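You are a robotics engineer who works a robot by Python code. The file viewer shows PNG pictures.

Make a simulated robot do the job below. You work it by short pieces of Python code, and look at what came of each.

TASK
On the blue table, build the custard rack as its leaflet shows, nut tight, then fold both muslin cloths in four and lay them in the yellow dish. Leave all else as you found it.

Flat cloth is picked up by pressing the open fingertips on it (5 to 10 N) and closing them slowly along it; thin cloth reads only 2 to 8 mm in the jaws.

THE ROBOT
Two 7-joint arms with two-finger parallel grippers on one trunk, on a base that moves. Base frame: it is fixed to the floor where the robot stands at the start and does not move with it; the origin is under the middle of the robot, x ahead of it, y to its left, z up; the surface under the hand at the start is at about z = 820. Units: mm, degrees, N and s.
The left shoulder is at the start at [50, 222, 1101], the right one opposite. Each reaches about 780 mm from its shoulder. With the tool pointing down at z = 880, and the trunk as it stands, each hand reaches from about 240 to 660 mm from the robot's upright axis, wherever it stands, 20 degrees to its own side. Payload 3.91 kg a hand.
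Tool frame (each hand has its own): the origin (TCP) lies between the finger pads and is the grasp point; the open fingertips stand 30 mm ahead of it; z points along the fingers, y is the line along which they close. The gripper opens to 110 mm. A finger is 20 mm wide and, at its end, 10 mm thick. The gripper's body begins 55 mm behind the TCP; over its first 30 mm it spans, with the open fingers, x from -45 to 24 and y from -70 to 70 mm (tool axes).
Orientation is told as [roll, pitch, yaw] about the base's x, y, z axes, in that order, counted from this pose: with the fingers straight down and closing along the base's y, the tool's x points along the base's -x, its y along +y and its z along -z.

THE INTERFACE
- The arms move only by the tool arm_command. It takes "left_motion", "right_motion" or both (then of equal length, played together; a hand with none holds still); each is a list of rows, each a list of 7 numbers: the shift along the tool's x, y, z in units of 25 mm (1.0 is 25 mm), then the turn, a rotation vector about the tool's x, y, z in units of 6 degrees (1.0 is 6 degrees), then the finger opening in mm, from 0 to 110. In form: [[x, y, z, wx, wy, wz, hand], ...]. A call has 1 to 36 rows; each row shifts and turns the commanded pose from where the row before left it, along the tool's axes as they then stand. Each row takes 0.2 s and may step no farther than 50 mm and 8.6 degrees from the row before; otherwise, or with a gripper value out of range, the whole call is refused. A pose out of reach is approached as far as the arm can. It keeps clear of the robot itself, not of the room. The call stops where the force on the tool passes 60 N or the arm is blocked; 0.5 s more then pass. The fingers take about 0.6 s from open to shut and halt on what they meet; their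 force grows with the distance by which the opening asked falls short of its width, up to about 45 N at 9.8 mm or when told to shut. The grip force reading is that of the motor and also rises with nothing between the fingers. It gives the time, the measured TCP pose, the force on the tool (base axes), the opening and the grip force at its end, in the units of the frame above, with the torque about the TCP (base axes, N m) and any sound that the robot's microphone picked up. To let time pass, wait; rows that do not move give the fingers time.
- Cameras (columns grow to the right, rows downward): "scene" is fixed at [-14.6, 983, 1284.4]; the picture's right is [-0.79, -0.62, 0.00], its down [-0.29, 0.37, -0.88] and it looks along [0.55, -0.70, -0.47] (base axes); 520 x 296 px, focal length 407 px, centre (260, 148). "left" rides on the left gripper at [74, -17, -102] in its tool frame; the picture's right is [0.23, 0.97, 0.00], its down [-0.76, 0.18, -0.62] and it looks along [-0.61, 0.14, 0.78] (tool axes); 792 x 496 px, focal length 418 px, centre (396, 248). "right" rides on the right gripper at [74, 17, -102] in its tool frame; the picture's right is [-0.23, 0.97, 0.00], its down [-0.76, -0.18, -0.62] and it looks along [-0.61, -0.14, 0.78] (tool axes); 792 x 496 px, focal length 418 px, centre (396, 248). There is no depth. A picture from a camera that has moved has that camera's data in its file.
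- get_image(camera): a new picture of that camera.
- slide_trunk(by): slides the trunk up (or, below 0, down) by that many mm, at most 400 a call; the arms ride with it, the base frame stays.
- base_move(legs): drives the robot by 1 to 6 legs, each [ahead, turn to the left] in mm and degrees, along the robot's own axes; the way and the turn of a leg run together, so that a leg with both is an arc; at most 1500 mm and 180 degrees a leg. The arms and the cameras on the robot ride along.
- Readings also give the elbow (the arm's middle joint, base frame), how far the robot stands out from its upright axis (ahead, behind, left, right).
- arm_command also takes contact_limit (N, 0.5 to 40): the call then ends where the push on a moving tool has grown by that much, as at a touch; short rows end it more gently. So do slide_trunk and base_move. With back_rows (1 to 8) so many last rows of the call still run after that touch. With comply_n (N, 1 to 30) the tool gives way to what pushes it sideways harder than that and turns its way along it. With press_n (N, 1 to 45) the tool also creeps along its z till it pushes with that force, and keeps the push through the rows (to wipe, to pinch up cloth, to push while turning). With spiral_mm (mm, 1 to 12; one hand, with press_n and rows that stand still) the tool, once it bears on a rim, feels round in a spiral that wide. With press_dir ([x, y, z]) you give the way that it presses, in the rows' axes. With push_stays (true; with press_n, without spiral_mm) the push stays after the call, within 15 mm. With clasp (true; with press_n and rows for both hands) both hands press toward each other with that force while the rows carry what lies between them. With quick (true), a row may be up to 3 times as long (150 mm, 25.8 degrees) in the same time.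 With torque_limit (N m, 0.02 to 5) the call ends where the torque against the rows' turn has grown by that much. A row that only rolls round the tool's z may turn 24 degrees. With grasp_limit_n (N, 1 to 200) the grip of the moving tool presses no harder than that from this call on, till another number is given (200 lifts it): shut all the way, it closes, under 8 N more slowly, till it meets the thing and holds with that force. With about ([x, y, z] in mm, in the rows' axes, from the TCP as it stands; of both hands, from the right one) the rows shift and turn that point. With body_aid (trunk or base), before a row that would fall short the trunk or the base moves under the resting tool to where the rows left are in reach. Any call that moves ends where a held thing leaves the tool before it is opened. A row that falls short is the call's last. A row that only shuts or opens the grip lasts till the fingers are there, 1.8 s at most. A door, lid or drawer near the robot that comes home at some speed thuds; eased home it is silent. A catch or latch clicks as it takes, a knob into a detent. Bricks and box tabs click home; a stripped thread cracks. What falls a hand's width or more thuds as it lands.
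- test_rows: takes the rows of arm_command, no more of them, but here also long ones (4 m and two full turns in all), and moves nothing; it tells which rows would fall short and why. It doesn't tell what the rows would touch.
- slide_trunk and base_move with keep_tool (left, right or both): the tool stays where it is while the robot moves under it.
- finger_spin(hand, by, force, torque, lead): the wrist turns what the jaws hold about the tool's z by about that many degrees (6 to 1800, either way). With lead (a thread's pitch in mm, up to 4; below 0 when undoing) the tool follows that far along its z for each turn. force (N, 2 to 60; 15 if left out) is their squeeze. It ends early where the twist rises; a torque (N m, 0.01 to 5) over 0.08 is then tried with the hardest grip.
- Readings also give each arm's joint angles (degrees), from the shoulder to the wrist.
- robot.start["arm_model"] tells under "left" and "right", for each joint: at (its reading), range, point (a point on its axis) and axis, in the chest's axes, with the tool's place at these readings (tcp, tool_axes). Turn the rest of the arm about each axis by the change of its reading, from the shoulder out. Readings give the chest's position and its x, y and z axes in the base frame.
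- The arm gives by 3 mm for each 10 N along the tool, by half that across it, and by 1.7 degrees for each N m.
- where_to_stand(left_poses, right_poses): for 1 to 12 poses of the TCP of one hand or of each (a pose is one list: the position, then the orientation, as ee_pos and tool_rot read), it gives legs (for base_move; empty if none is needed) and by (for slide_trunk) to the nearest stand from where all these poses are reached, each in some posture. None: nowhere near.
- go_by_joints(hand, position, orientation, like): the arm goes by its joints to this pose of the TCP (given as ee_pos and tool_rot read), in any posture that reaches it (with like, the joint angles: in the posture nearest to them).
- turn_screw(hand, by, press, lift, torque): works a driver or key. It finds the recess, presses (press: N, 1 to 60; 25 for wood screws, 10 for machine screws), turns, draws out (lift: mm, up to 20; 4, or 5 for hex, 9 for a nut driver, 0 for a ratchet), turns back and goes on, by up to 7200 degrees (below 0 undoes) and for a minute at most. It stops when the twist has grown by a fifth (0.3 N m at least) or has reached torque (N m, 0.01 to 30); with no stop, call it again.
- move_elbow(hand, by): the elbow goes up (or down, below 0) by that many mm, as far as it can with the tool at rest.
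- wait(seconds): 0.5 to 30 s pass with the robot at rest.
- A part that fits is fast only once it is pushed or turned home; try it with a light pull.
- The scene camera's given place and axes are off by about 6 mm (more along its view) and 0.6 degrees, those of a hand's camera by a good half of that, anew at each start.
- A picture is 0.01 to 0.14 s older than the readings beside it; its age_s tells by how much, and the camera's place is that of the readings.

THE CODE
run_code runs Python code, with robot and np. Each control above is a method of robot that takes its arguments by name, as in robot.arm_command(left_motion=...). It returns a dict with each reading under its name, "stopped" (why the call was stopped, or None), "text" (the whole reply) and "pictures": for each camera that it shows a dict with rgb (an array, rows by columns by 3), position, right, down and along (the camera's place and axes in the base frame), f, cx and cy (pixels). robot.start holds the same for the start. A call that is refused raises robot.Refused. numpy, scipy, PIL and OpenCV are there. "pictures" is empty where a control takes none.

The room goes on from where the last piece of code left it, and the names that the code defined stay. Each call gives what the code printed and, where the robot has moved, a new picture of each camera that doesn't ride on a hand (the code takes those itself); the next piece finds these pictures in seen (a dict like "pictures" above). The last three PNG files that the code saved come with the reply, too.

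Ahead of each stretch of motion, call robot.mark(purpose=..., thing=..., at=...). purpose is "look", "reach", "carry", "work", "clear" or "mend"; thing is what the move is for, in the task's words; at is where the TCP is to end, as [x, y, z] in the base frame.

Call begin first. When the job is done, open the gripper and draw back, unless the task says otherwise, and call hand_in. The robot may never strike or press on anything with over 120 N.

Request:
begin()

```text
The code runs in /workdir/runs/start0.
clock: 0.0
left_ee_pos: [456.6, 195.7, 1065.6]
left_tool_rot: [0.0, 0.0, 0.0]
left_contact_force: [0.0, 0.0, 0.0]
left_torque: [0.0, 0.0, 0.0]
left_width: 109.9
left_grip_force: 0.0
left_joint angles: [118.2, 41.1, -100.5, 92.0, -68.6, 97.6, -129.6]
left_elbow: [261.0, 403.0, 1210.0]
right_ee_pos: [323.5, -112.0, 1030.0]
right_tool_rot: [0.2, -0.1, -0.2]
right_contact_force: [0.0, 0.0, 0.0]
right_torque: [0.0, 0.0, 0.0]
right_width: 109.9
right_grip_force: 0.1
right_joint angles: [106.0, 39.1, -81.8, 122.4, -69.6, 98.2, -94.1]
right_elbow: [283.0, -394.0, 1171.0]
trunk travel left (down, up): [-343.0, 139.0]
robot x, y, heading: [0.4, -0.7, 0.2]
stands out: [500.0, 290.0, 470.0, 460.0]
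chest position: [-0.0, 0.0, 1101.3]
chest axes: [[1.0, 0.0, 0.0], [0.0, 1.0, 0.0], [0.0, 0.0, 1.0]]
at 0 s; pictures: scene
```

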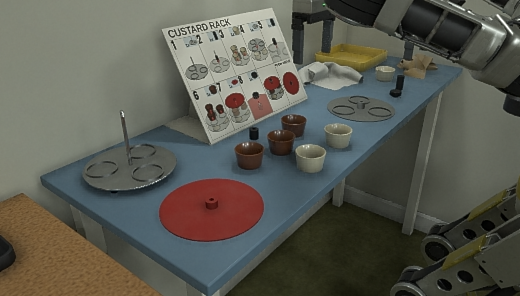

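```python
from PIL import Image
import json
print(robot.start.keys())
print(robot.start['arm_model'])
def save(p,name,scale=1):
    im=Image.fromarray(p['rgb'])
    if scale!=1: im=im.resize((int(im.width*scale),int(im.height*scale)),Image.LANCZOS)
    im.save(name)
P={}
for c in ['scene','left','right']:
    r=robot.get_image(camera=c)
    p=r['pictures'][c]
    P[c]=p
    print({k:v for k,v in p.items() if k!='rgb'})
    save(p,c+'.png',3 if c=='scene' else 1.5)
```

```text
dict_keys(['stopped', 'text', 'clock', 'left_ee_pos', 'left_tool_rot', 'left_contact_force', 'left_torque', 'left_width', 'left_grip_force', 'left_joint angles', 'left_elbow', 'right_ee_pos', 'right_tool_rot', 'right_contact_force', 'right_torque', 'right_width', 'right_grip_force', 'right_joint angles', 'right_elbow', 'trunk travel left (down, up)', 'robot x, y, heading', 'stands out', 'chest position', 'chest axes', 'pictures', 'arm_model'])
{'left': {'at': [118.24, 41.07, -100.55, 91.98, -68.61, 97.57, -129.6], 'range': [[-66.0, 170.0], [-23.0, 147.0], [-147.0, 147.0], [2.0, 144.0], [-164.0, 164.0], [-115.0, 115.0], [-172.0, 172.0]], 'point': [[50.0, 157.8, 0.0], [50.0, 222.2, 0.0], [109.3, 280.9, 31.8], [260.8, 403.0, 109.0], [332.8, 345.2, 128.4], [456.6, 195.7, 154.3], [456.6, 195.7, 99.3]], 'axis': [[0.0, -1.0, 0.0], [-0.4732, 0.0, 0.881], [-0.6641, -0.657, -0.3567], [0.3592, 0.138, -0.923], [-0.6323, 0.7634, -0.132], [0.7702, 0.6379, -0.0001], [0.0, 0.0002, 1.0]], 'slides': [False, False, False, False, False, False, False], 'tcp': [456.6, 195.7, -35.7], 'tool_axes': [[-1.0, -0.0006, 0.0], [-0.0006, 1.0, -0.0002], [0.0, -0.0002, -1.0]]}, 'right': {'at': [105.97, 39.05, -81.84, 122.38, -69.63, 98.17, -94.11], 'range': [[-66.0, 170.0], [-23.0, 147.0], [-147.0, 147.0], [2.0, 144.0], [-164.0, 164.0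], [-115.0, 115.0], [-172.0, 172.0]], 'point': [[50.0, -157.8, 0.0], [50.0, -222.2, 0.0], [116.7, -278.5, 19.1], [283.4, -394.4, 69.7], [308.8, -305.9, 90.1], [323.2, -112.7, 118.6], [323.3, -112.5, 63.6]], 'axis': [[0.0, -1.0, 0.0], [0.2751, 0.0, -0.9614], [0.7466, -0.6301, 0.2136], [-0.3583, -0.1103, 0.9271], [0.0736, 0.9866, 0.1458], [-0.9972, 0.0746, -0.0011], [0.0014, 0.0036, -1.0]], 'slides': [False, False, False, False, False, False, False], 'tcp': [323.5, -112.0, -71.4], 'tool_axes': [[-1.0, 0.0029, -0.0014], [0.0029, 1.0, 0.0036], [0.0014, 0.0036, -1.0]]}}
{'position': array([ -14.6,  983. , 1284.4]), 'right': array([-0.7856, -0.6187,  0.    ]), 'down': array([-0.2882,  0.3659, -0.8849]), 'along': array([ 0.5475, -0.6952, -0.4658]), 'f': 406.6, 'cx': 260.0, 'cy': 148.0, 'age_s': 0.023}
{'position': array([ 382.8,  178. , 1167.1]), 'right': array([-0.2279,  0.9737, -0.001 ]), 'down': array([0.7614, 0.1789, 0.6232]), 'along': array([ 0.6069,  0.1413, -0.7821]), 'f': 417.7, 'cx': 396.0, 'cy': 248.0, 'age_s': 0.035}
{'position': array([ 248.7,  -93.5, 1130.9]), 'right': array([0.23  , 0.9732, 0.0029]), 'down': array([ 0.7601, -0.1815,  0.6239]), 'along': array([ 0.6077, -0.1412, -0.7815]), 'f': 417.7, 'cx': 396.0, 'cy': 248.0, 'age_s': 0.017}
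at 0 s; pictures: scene.png, left.png, right.png
```

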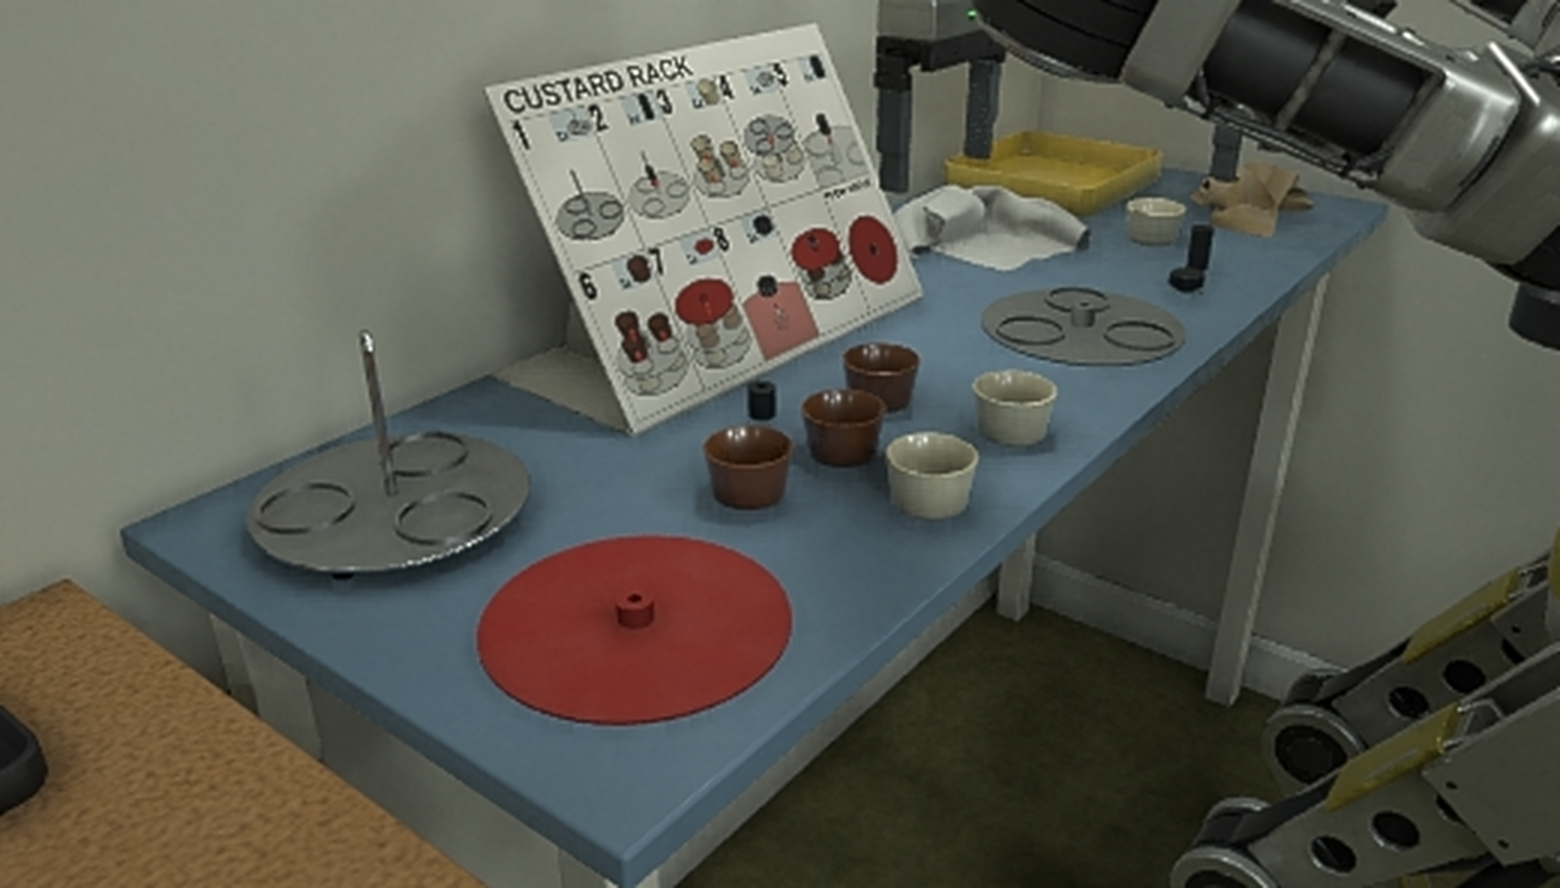

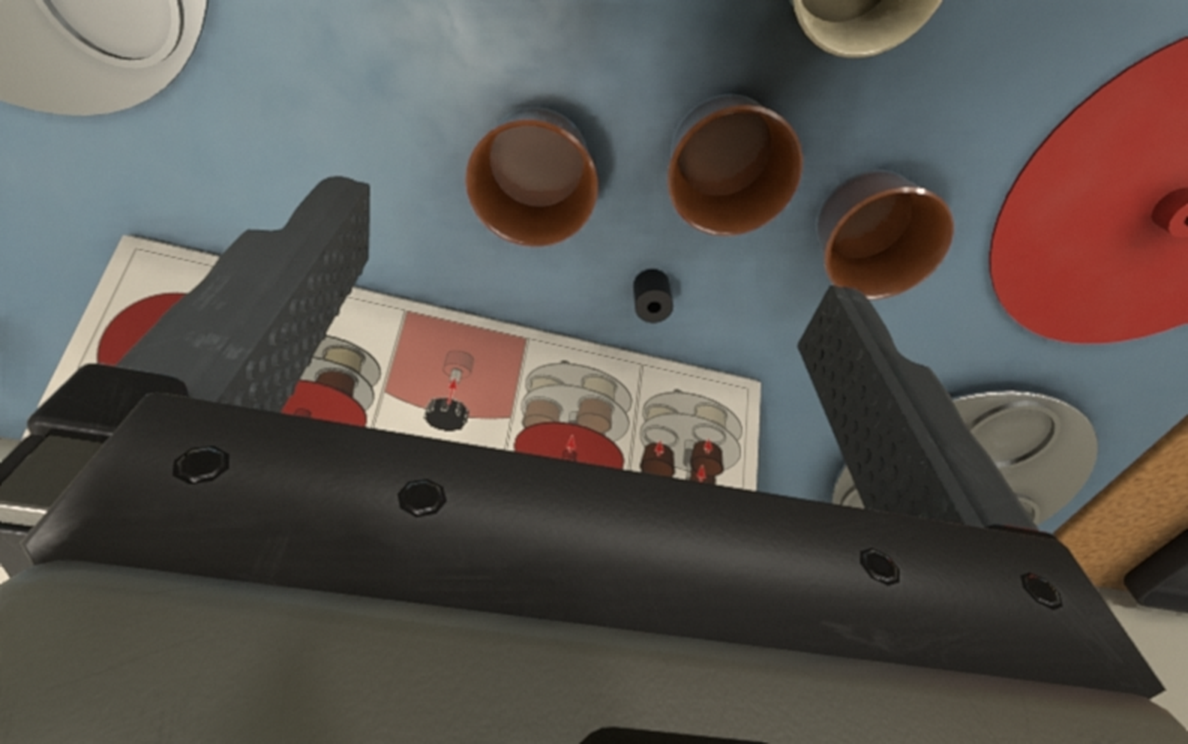

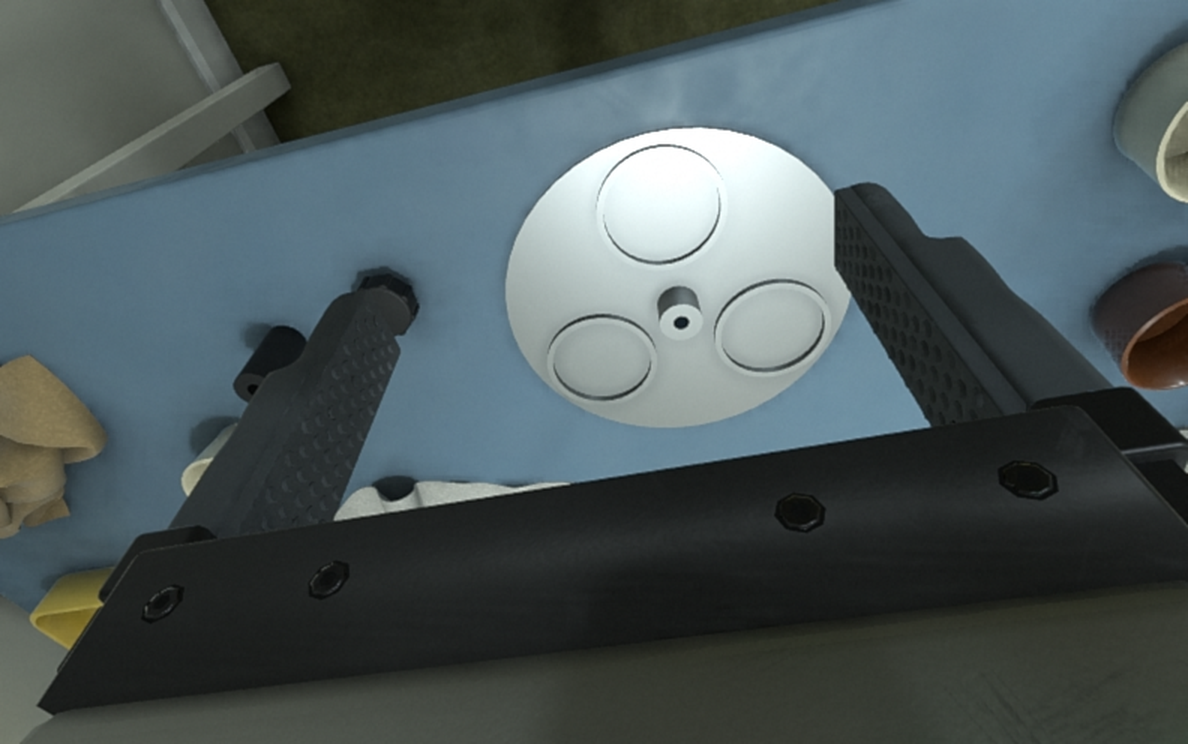

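```python
import cv2
def avg(c,n=8):
    ims=[]
    for i in range(n):
        p=robot.get_image(camera=c)['pictures'][c]
        ims.append(p['rgb'].astype(float))
    p=dict(p); p['rgb']=np.clip(np.mean(ims,0),0,255).astype(np.uint8)
    return p
S0=avg('scene',12)
def crop(p,box,s,name):
    im=Image.fromarray(p['rgb']).crop(box)
    im=im.resize((im.width*s,im.height*s),Image.BICUBIC); im.save(name)
crop(S0,(155,0,315,150),9,'a.png')
crop(S0,(290,30,470,130),8,'b.png')
print(robot.get_image(camera='scene')['text'])
```

```text
taken
at 0 s; pictures: a.png, b.png
```

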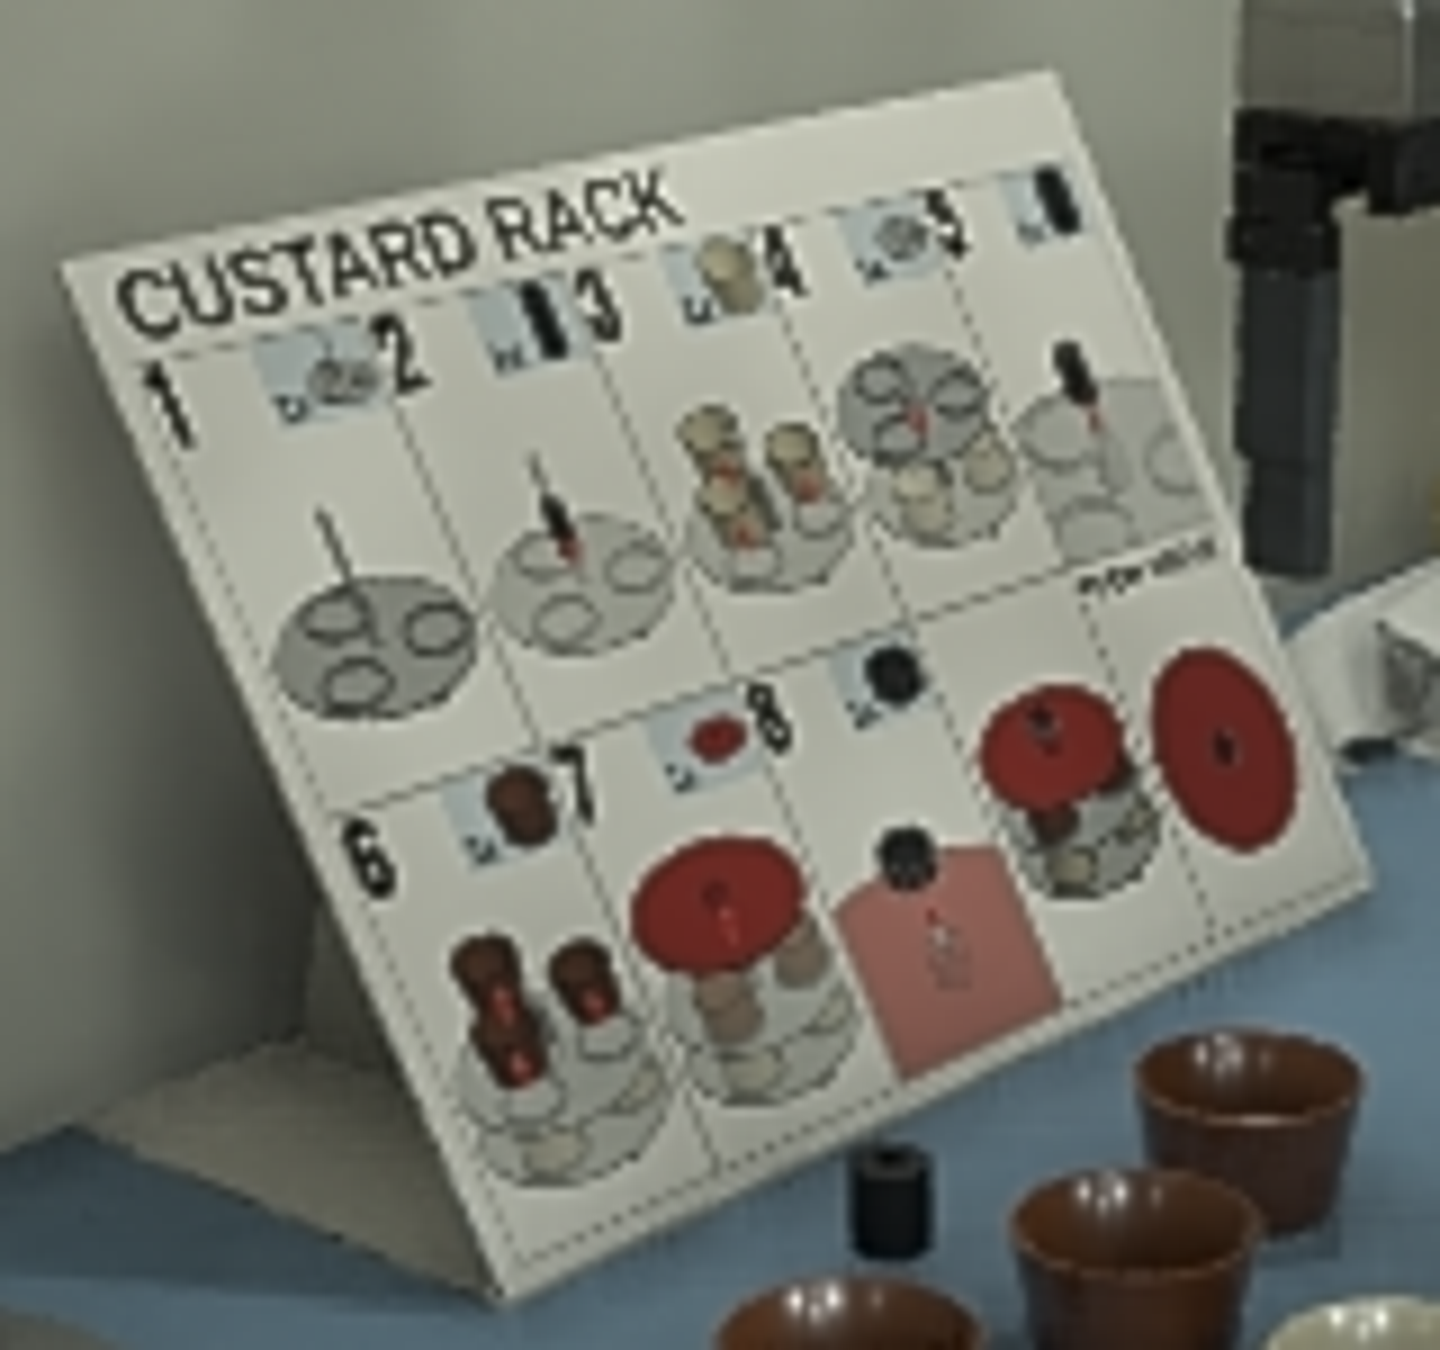

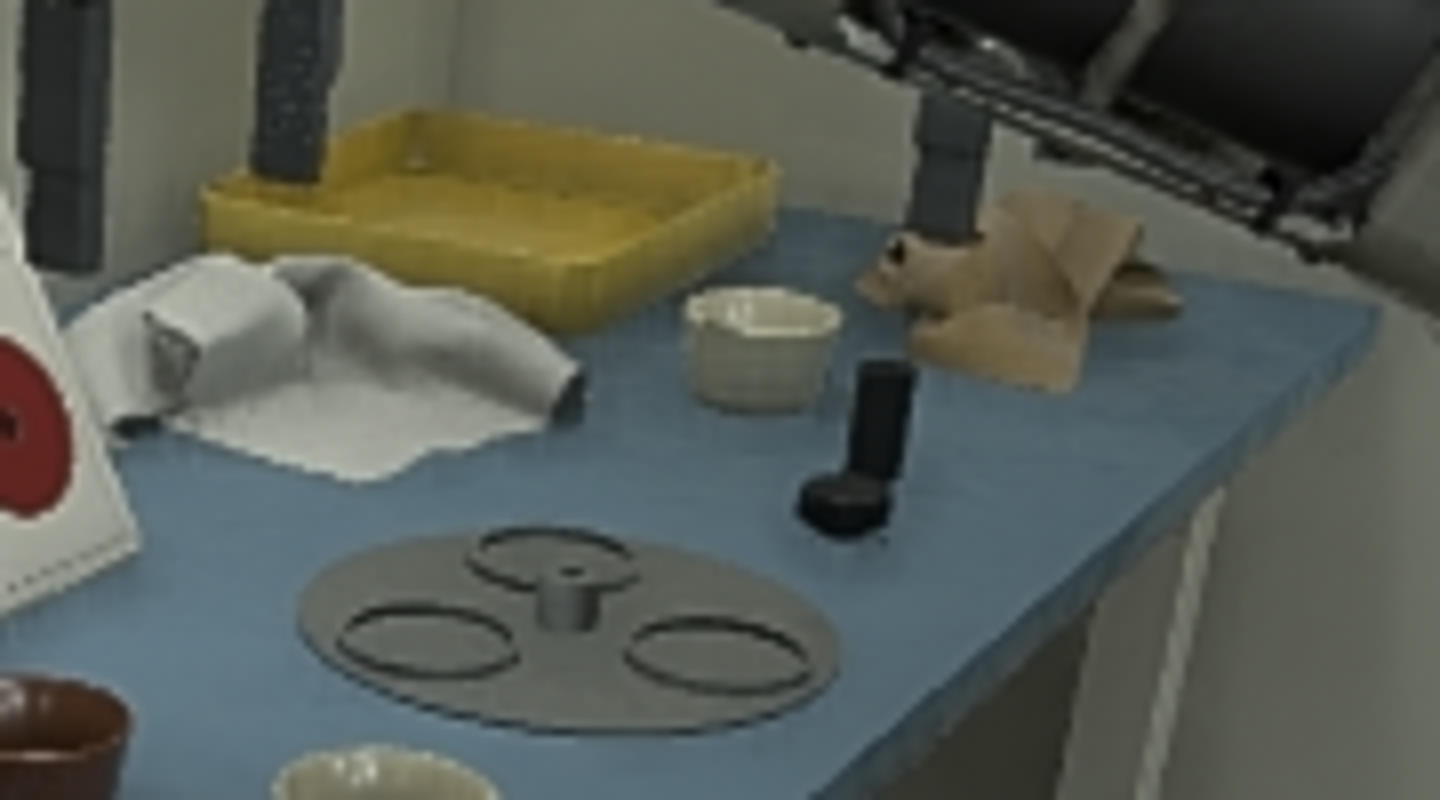

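```python
from scipy.spatial.transform import Rotation as Rot
def ray(p,u,v):
    d=np.array(p['along'])+np.array(p['right'])*(u-p['cx'])/p['f']+np.array(p['down'])*(v-p['cy'])/p['f']
    return np.array(p['position'],float),d/np.linalg.norm(d)
def bp(p,u,v,z):
    o,d=ray(p,u,v); return o+d*(z-o[2])/d[2]
def proj(p,X):
    X=np.atleast_2d(np.array(X,float))-p['position']
    z=X@p['along']
    return np.stack([p['cx']+p['f']*(X@p['right'])/z,p['cy']+p['f']*(X@p['down'])/z],1)
def tri(*obs):
    A=np.zeros((3,3));b=np.zeros(3)
    rs=[ray(*o) for o in obs]
    for o,d in rs:
        M=np.eye(3)-np.outer(d,d);A+=M;b+=M@o
    X=np.linalg.solve(A,b)
    return X,[np.linalg.norm(np.cross(X-o,d)) for o,d in rs]
np.set_printoptions(precision=1,suppress=True)
L0=avg('left',6);R0=avg('right',6)
def ortho(p,z,xr,yr,s=1.0):
    # top view: up = +x, left = +y
    xs=np.arange(xr[1],xr[0],-1/s); ys=np.arange(yr[1],yr[0],-1/s)
    X,Y=np.meshgrid(xs,ys,indexing='ij')
    pts=np.stack([X.ravel(),Y.ravel(),np.full(X.size,z)],1)
    uv=proj(p,pts).astype(np.float32)-0.5
    uv[((pts-p['position'])@p['along'])<=0]=-10
    return cv2.remap(p['rgb'],uv[:,0].reshape(X.shape),uv[:,1].reshape(X.shape),cv2.INTER_CUBIC)
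def grid(im,xr,yr,s,step=50):
    im=im.copy()
    for x in range(int(np.ceil(xr[0]/step))*step,int(xr[1])+1,step):
        r=int((xr[1]-x)*s); ov=im.copy(); cv2.line(ov,(0,r),(im.shape[1],r),(255,255,0),1); im=cv2.addWeighted(ov,.35,im,.65,0); cv2.putText(im,str(x),(2,r-2),0,0.4,(255,255,0),1)
    for y in range(int(np.ceil(yr[0]/step))*step,int(yr[1])+1,step):
        c=int((yr[1]-y)*s); ov=im.copy(); cv2.line(ov,(c,0),(c,im.shape[0]),(255,255,0),1); im=cv2.addWeighted(ov,.35,im,.65,0); cv2.putText(im,str(y),(c+2,12),0,0.4,(255,255,0),1)
    return im
def top(p,z,xr,yr,s,name,step=50):
    Image.fromarray(grid(ortho(p,z,xr,yr,s),xr,yr,s,step)).save(name)
top(S0,820,(200,900),(-900,800),1,'a.png',100)
top(L0,820,(200,900),(-900,800),1,'b.png',100)
top(R0,820,(200,900),(-900,800),1,'c.png',100)
print(tri((S0,762/3,386/3),(L0,654/1.5,306/1.5)))
print(tri((S0,1085/3,304/3),(R0,681/1.5,323/1.5)))
print(tri((S0,634/3,598/3),(L0,1190/1.5,215/1.5)))
print(tri((S0,634/3,432/3),(L0,761/1.5,380/1.5)))
print(tri((S0,923/3,297/3),(L0,122/1.5,236/1.5)))
```

```text
(array([573.6, 259.5, 848.3]), [np.float64(0.8747118219070953), np.float64(0.8747118219069604)])
(array([447.9, -90.7, 845.9]), [np.float64(0.03529954115225127), np.float64(0.03529954115224524)])
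(array([453.3, 537.8, 837.1]), [np.float64(0.5589818985287635), np.float64(0.5589818985287407)])
(array([629.8, 356.7, 825.5]), [np.float64(1.5340001192723067), np.float64(1.5340001192726125)])
(array([613.4, -58.4, 823.6]), [np.float64(0.6785653779654716), np.float64(0.6785653779651097)])
at 0 s; pictures: a.png, b.png, c.png
```

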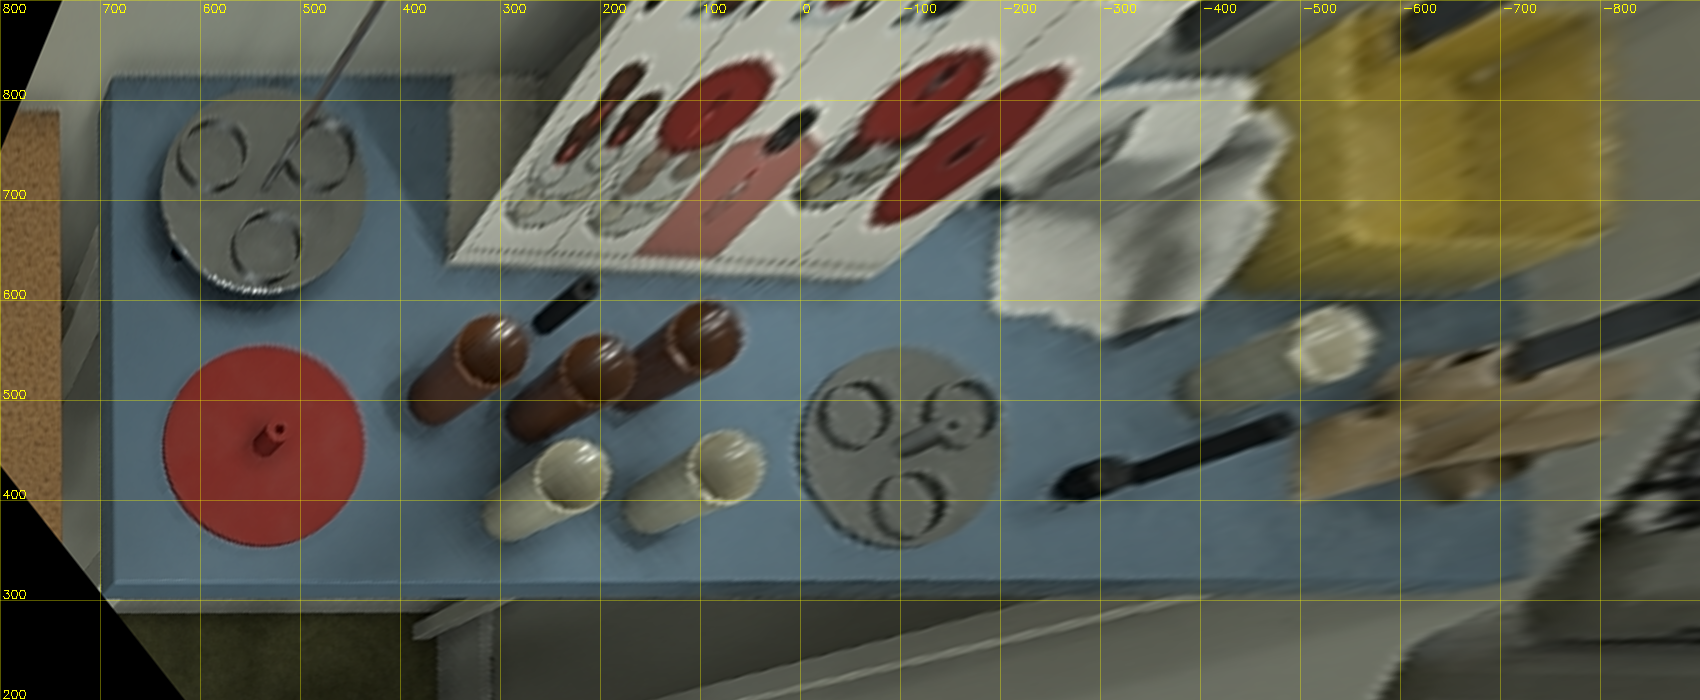

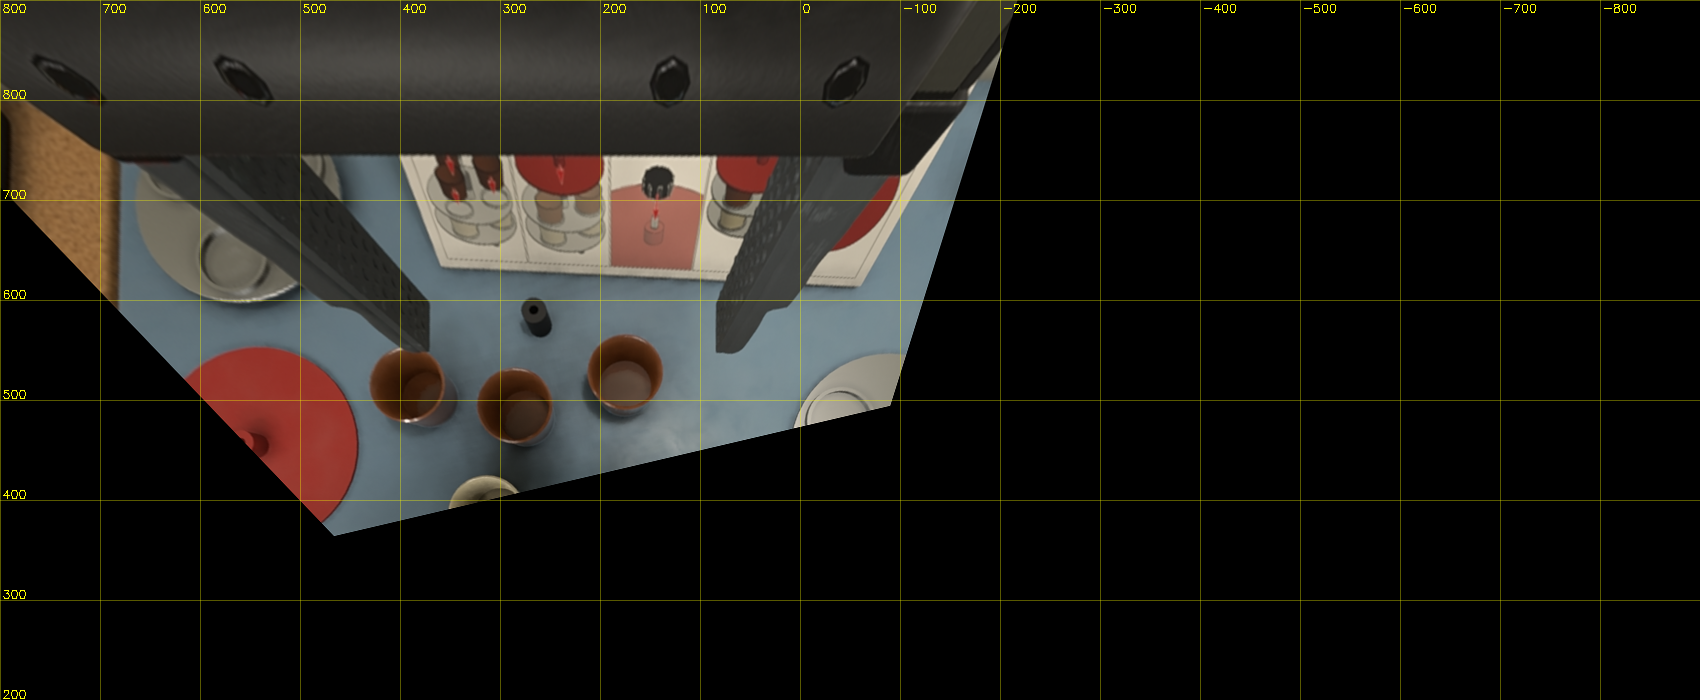

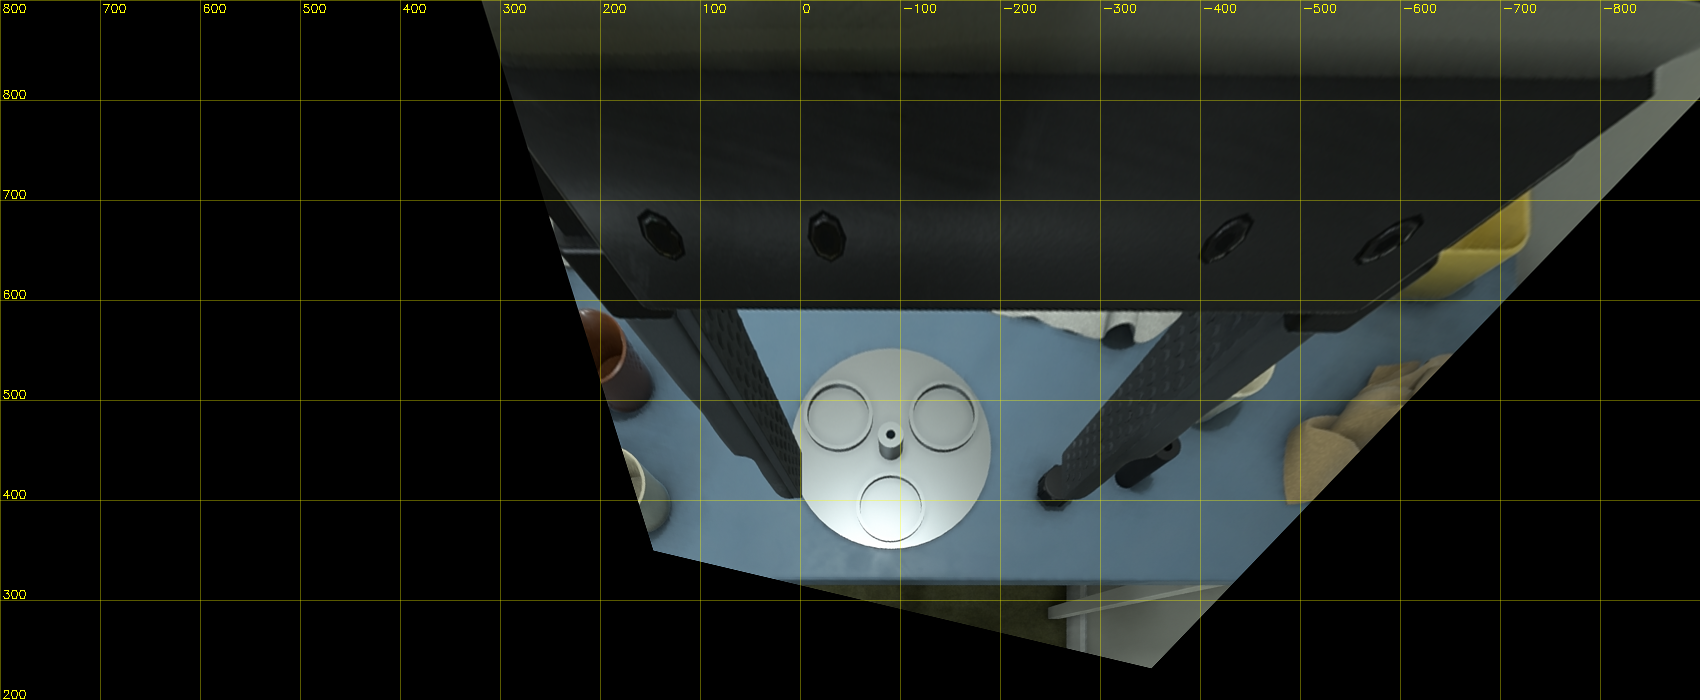

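```python
from scipy.optimize import least_squares
# robot's knee/wheel hubs, assumed symmetric
def f(x):
    return np.r_[proj(S0,[x[0],x[1],x[2]])[0]-[1228/3,868/3],proj(S0,[x[0],-x[1],x[2]])[0]-[1308/3,748/3]]
s=least_squares(f,[200,100,300]);print(s.x,s.fun)
crop(S0,(70,100,190,200),12,'a.png')
crop(S0,(380,150,520,296),8,'b.png')
crop(S0,(220,105,365,185),10,'c.png')
for z in (830,835,840):
    b=bp(S0,392/3,494/3,z); o,d=ray(S0,366/3,331/3); t=np.dot(b[:2]-o[:2],d[:2])/np.dot(d[:2],d[:2]); print(b,o+t*d)
print(robot.where_to_stand(right_poses=[[700,540,980,0,0,30],[505,-400,870,0,0,-30],[420,-330,880,0,0,-30]]))
print(robot.where_to_stand(right_poses=[[700,540,980,0,0,30],[420,-330,880,0,0,-30]]))
print(robot.where_to_stand(left_poses=[[700,540,980,0,0,0],[750,590,880,0,0,60],[385,290,880,0,0,0]]))
```

```text
[158.1 104.1 429.3] [ 1.   0.6 -1.1 -0.7]
[696.4 545.5 830. ] [695.7 544.5 960.1]
[688.6 550.3 835. ] [687.9 549.3 963.7]
[680.7 555.1 840. ] [680.1 554.1 967.3]
{'stopped': None, 'text': 'legs: None\nby: None', 'legs': None, 'by': None, 'pictures': {}}
{'stopped': None, 'text': 'legs: [[0.0, 63.4], [167.7, 0.0], [0.0, 26.6]]\nby: 0.0', 'legs': [[0.0, 63.4], [167.7, 0.0], [0.0, 26.6]], 'by': 0.0, 'pictures': {}}
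{'stopped': None, 'text': 'legs: [[0.0, 63.4], [335.4, 0.0], [0.0, -78.4]]\nby: 0.0', 'legs': [[0.0, 63.4], [335.4, 0.0], [0.0, -78.4]], 'by': 0.0, 'pictures': {}}
at 0 s; pictures: scene, a.png, b.png, c.png
```

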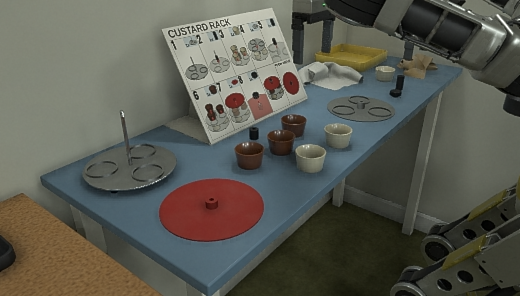

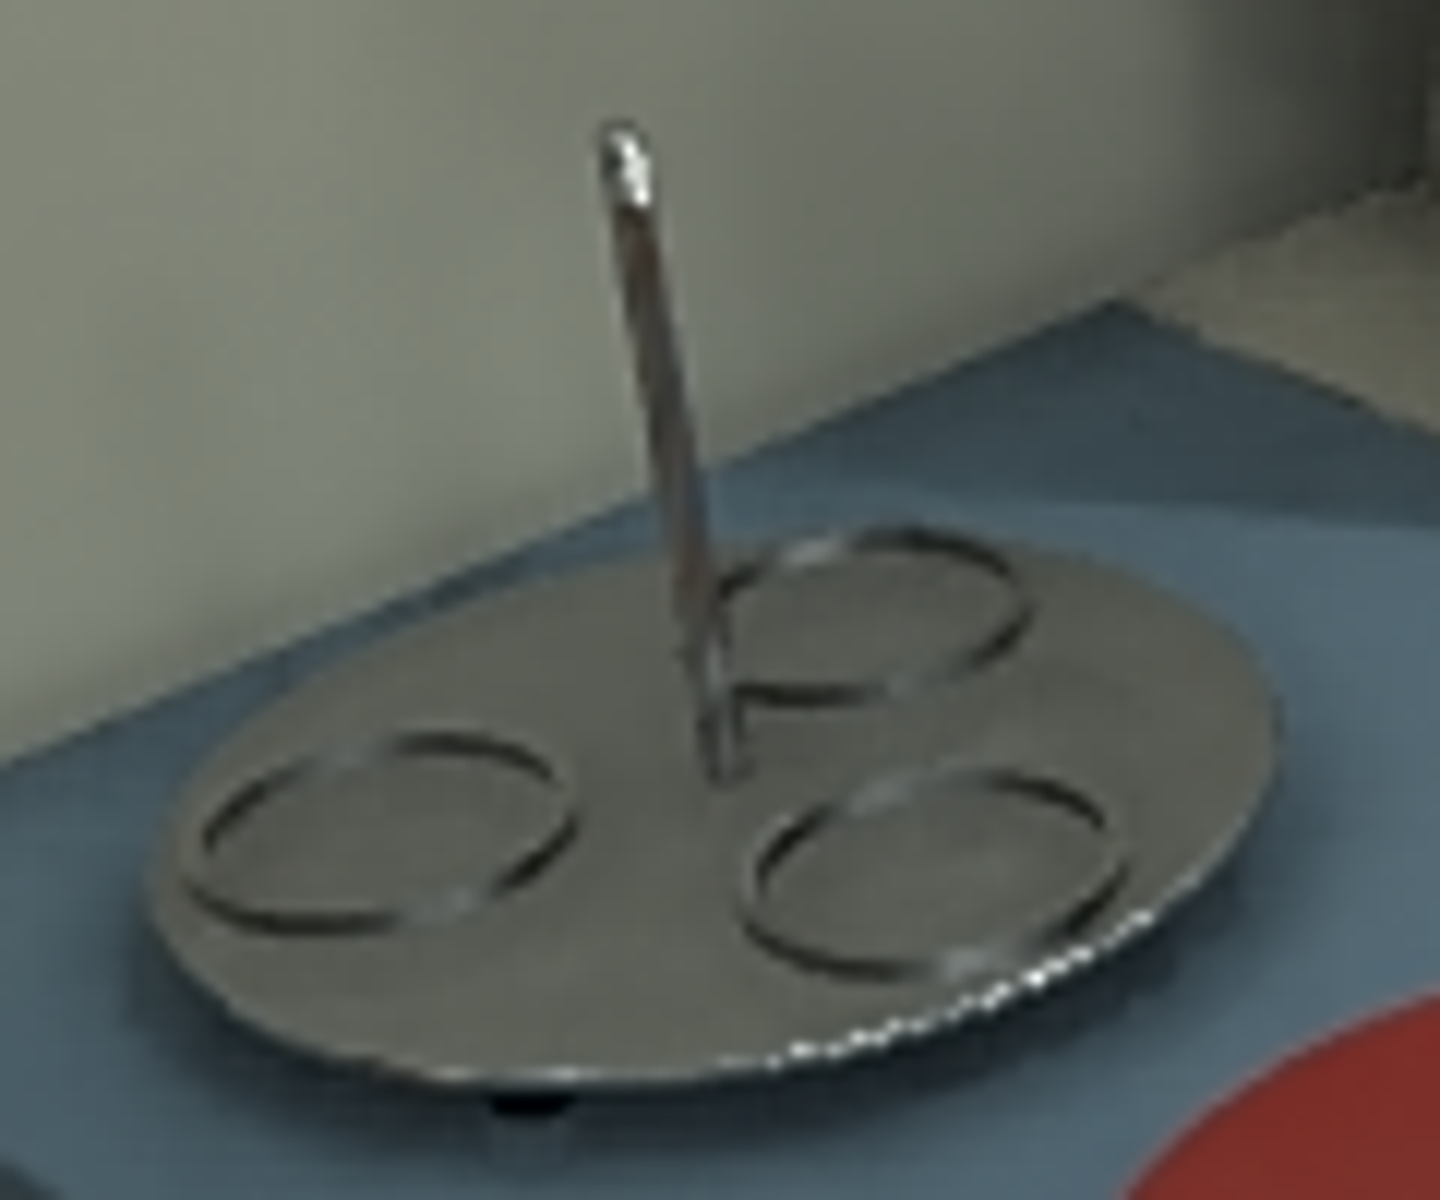

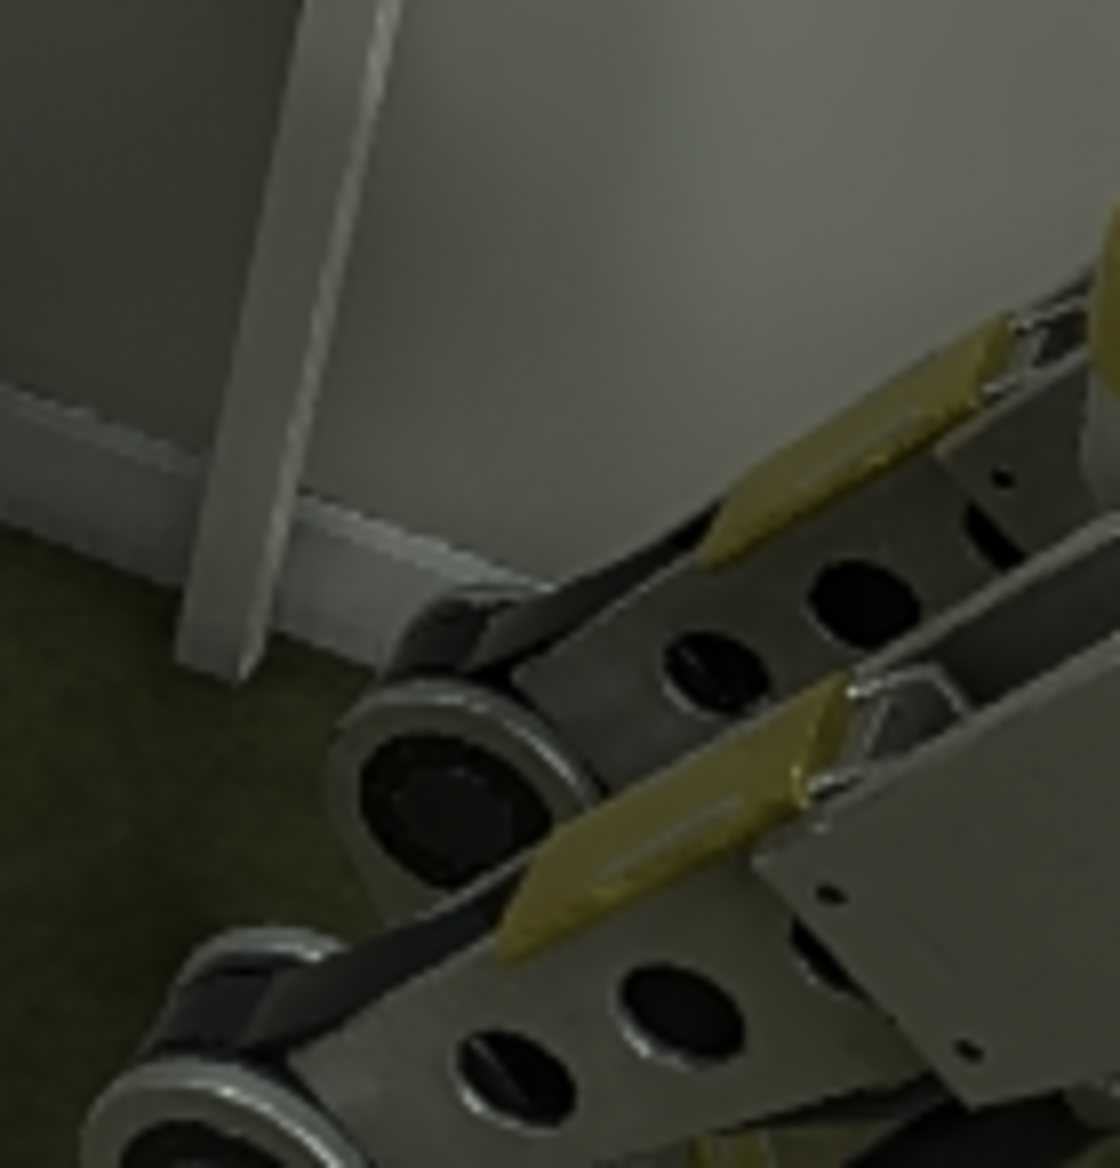

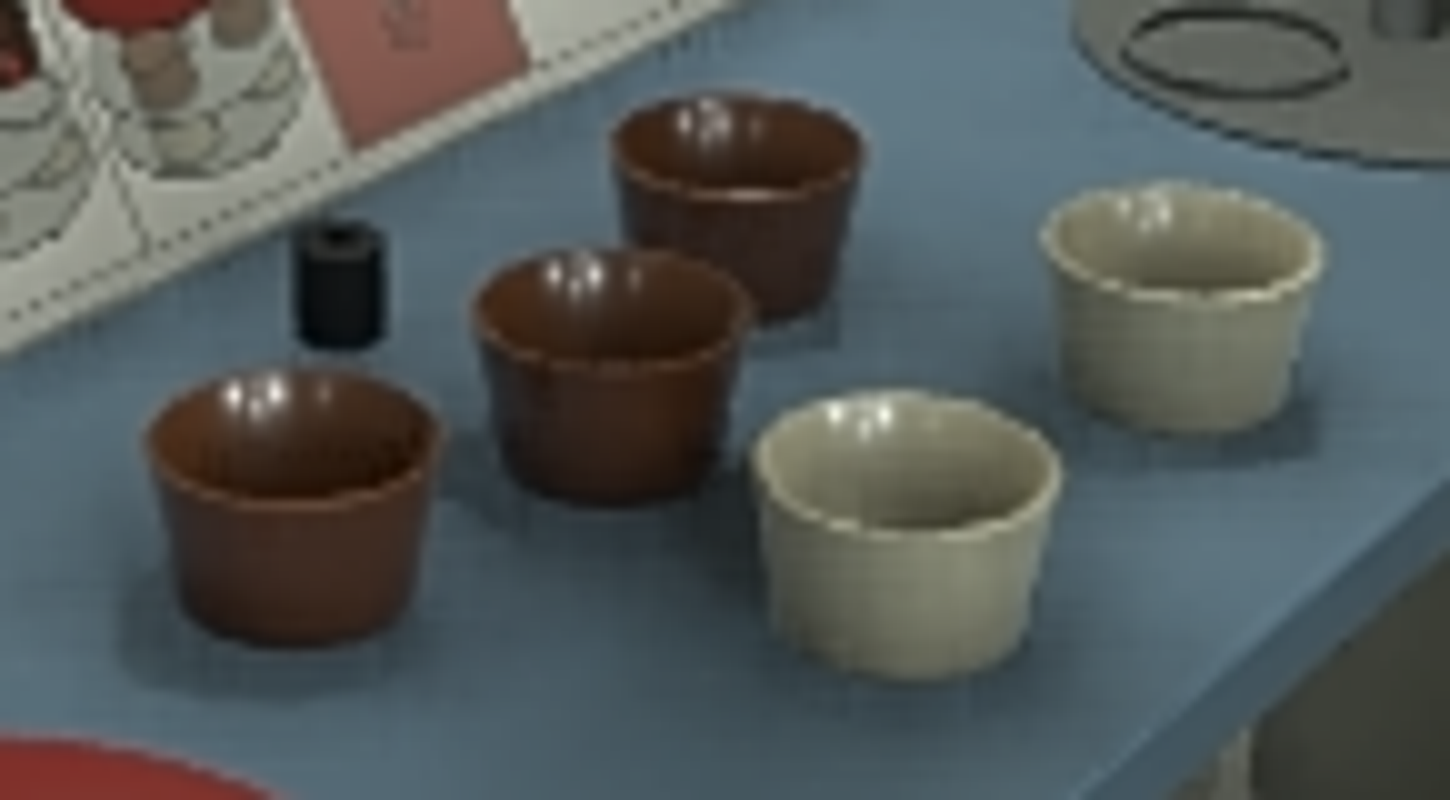

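```python
from scipy.spatial.transform import Slerp
RT0=np.diag([-1.,1,-1])
def RM(rpy): return Rot.from_euler('xyz',rpy,degrees=True).as_matrix()@RT0
def RPY(R): return Rot.from_matrix(R@RT0.T).as_euler('xyz',degrees=True)
def ori(yaw=0,tilt=0,tdir=0):
    # fingers lean by tilt toward heading tdir
    ax=np.array([np.sin(np.radians(tdir)),-np.cos(np.radians(tdir)),0])
    return Rot.from_rotvec(ax*np.radians(tilt)).as_matrix()@RM([0,0,yaw])
ST=dict(robot.start)
WID={'left':110.,'right':110.}
def upd(r):
    global ST
    if 'left_ee_pos' in r: ST=r
    return r
def pose(h): return np.array(ST[h+'_ee_pos'],float),RM(ST[h+'_tool_rot'])
def show(r=None,hs=('left','right')):
    r=r or ST
    print('t',r['clock'],'stopped',r['stopped'],'base',r['robot x, y, heading'],'chest',r['chest position'])
    for h in hs:
        print(' ',h,r[h+'_ee_pos'],r[h+'_tool_rot'],'F',r[h+'_contact_force'],'T',r[h+'_torque'],'w',r[h+'_width'],'g',r[h+'_grip_force'],'q',r[h+'_joint angles'],'el',r[h+'_elbow'])
    for l in r['text'].split('\n'):
        if not any(l.startswith(k) for k in ('left_','right_','clock','trunk travel','robot x','stands out','chest')): print('  >',l)
def dense(h,wps,blend=40,start=None):
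    # wps: list of (pos,R or None,width or None); returns dense blended path
    p,R=start if start is not None else pose(h); w=WID[h]
    K=[(p,R,w)]
    for wp in wps:
        wp=tuple(wp)+(None,)*(3-len(wp))
        p=np.array(wp[0],float) if wp[0] is not None else p; R=wp[1] if wp[1] is not None else R; w=wp[2] if wp[2] is not None else w
        K.append((p,R,w))
    Ps=np.array([k[0] for k in K]); n=len(K)-1
    Ls=np.linalg.norm(np.diff(Ps,axis=0),axis=1)
    u=np.linspace(0,n,200*n+1)
    pos=np.stack([np.interp(u,np.arange(n+1),Ps[:,i]) for i in range(3)],1)
    for j in range(1,n):
        if min(Ls[j-1],Ls[j])<1: continue
        b=min(blend,0.45*Ls[j-1],0.45*Ls[j])
        a0=j-b/Ls[j-1];a1=j+b/Ls[j]
        A=Ps[j]+(Ps[j-1]-Ps[j])*b/Ls[j-1];B=Ps[j]+(Ps[j+1]-Ps[j])*b/Ls[j]
        m=(u>=a0)&(u<=a1); t=np.interp(u[m],[a0,j,a1],[0,.5,1])[:,None]
        pos[m]=(1-t)**2*A+2*t*(1-t)*Ps[j]+t**2*B
    rots=Slerp(np.arange(n+1),Rot.from_matrix(np.array([k[1] for k in K])))(u)
    ws=np.interp(u,np.arange(n+1),[k[2] for k in K])
    return pos,rots,ws
def cost(D,v,wv):
    pos,rots,ws=D
    d=np.linalg.norm(np.diff(pos,axis=0),axis=1)/v
    a=np.degrees((rots[:-1].inv()*rots[1:]).magnitude())/wv
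    return np.r_[0,np.cumsum(np.maximum(np.maximum(d,a),np.abs(np.diff(ws))/40)+1e-9)]
def mkrows(D,v=42,wv=7.8,n=None):
    pos,rots,ws=D; c=cost(D,v,wv)
    if n is None: n=max(2,int(np.ceil(c[-1]+1.3)))
    sp=np.ones(n); 
    if n>=4: sp[0]=.6;sp[-2]=.75;sp[-1]=.35
    s=np.r_[0,np.cumsum(sp)]/sp.sum()*c[-1]
    P=np.stack([np.interp(s,c,pos[:,i]) for i in range(3)],1)
    Rs=Slerp(c,rots)(np.clip(s,0,c[-1])); W=np.interp(s,c,ws)
    rows=[]
    for k in range(n):
        d=Rs[k].inv().apply(P[k+1]-P[k])/25
        w=np.degrees((Rs[k].inv()*Rs[k+1]).as_rotvec())/6
        rows.append([float(x) for x in np.r_[d,w,np.clip(W[k+1],0,110)]])
    return rows
def plan(left=None,right=None,v=42,wv=7.8,blend=40):
    Ds={h:dense(h,w,blend) for h,w in (('left',left),('right',right)) if w}
    n=max(max(2,int(np.ceil(cost(D,v,wv)[-1]+1.3))) for D in Ds.values())
    return {h+'_motion':mkrows(D,v,wv,n) for h,D in Ds.items()}
def test(**k):
    m=plan(**k); n=len(next(iter(m.values())))
    r=robot.test_rows(**{a:b[:36] for a,b in m.items()}); print(n,'rows:',r['text']); return r
def move(left=None,right=None,v=42,wv=7.8,blend=40,quiet=False,**kw):
    m=plan(left,right,v,wv,blend); n=len(next(iter(m.values())))
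    for i in range(0,n,36):
        r=upd(robot.arm_command(**{a:b[i:i+36] for a,b in m.items()},**kw))
        for a,b in m.items(): WID[a[:-7]]=b[min(n,i+36)-1][6]
        if r['stopped']: break
    if not quiet: show(r,[a[:-7] for a in m])
    return r
def grip(h,w,n=1,**kw):
    WID[h]=w
    r=upd(robot.arm_command(**{h+'_motion':[[0,0,0,0,0,0,w]]*n},**kw)); show(r,[h]); return r
PICS=[]
def pic(c,n=3,name=None,scale=1.5):
    p=avg(c,n); p['cam']=c
    if c!='scene': p['tp'],p['tR']=pose(c); p['w']=ST[c+'_width']
    PICS.append(p); p['id']=len(PICS)-1
    if name: save(p,name,scale)
    return p
for p,c in ((S0,'scene'),(L0,'left'),(R0,'right')):
    p['cam']=c
    if c!='scene': p['tp'],p['tR']=pose(c)
    PICS.append(p)
crop(R0,(100,160,300,340),6,'a.png')
crop(S0,(365,55,425,105),16,'b.png')
```

```text
at 0 s; pictures: a.png, b.png
```

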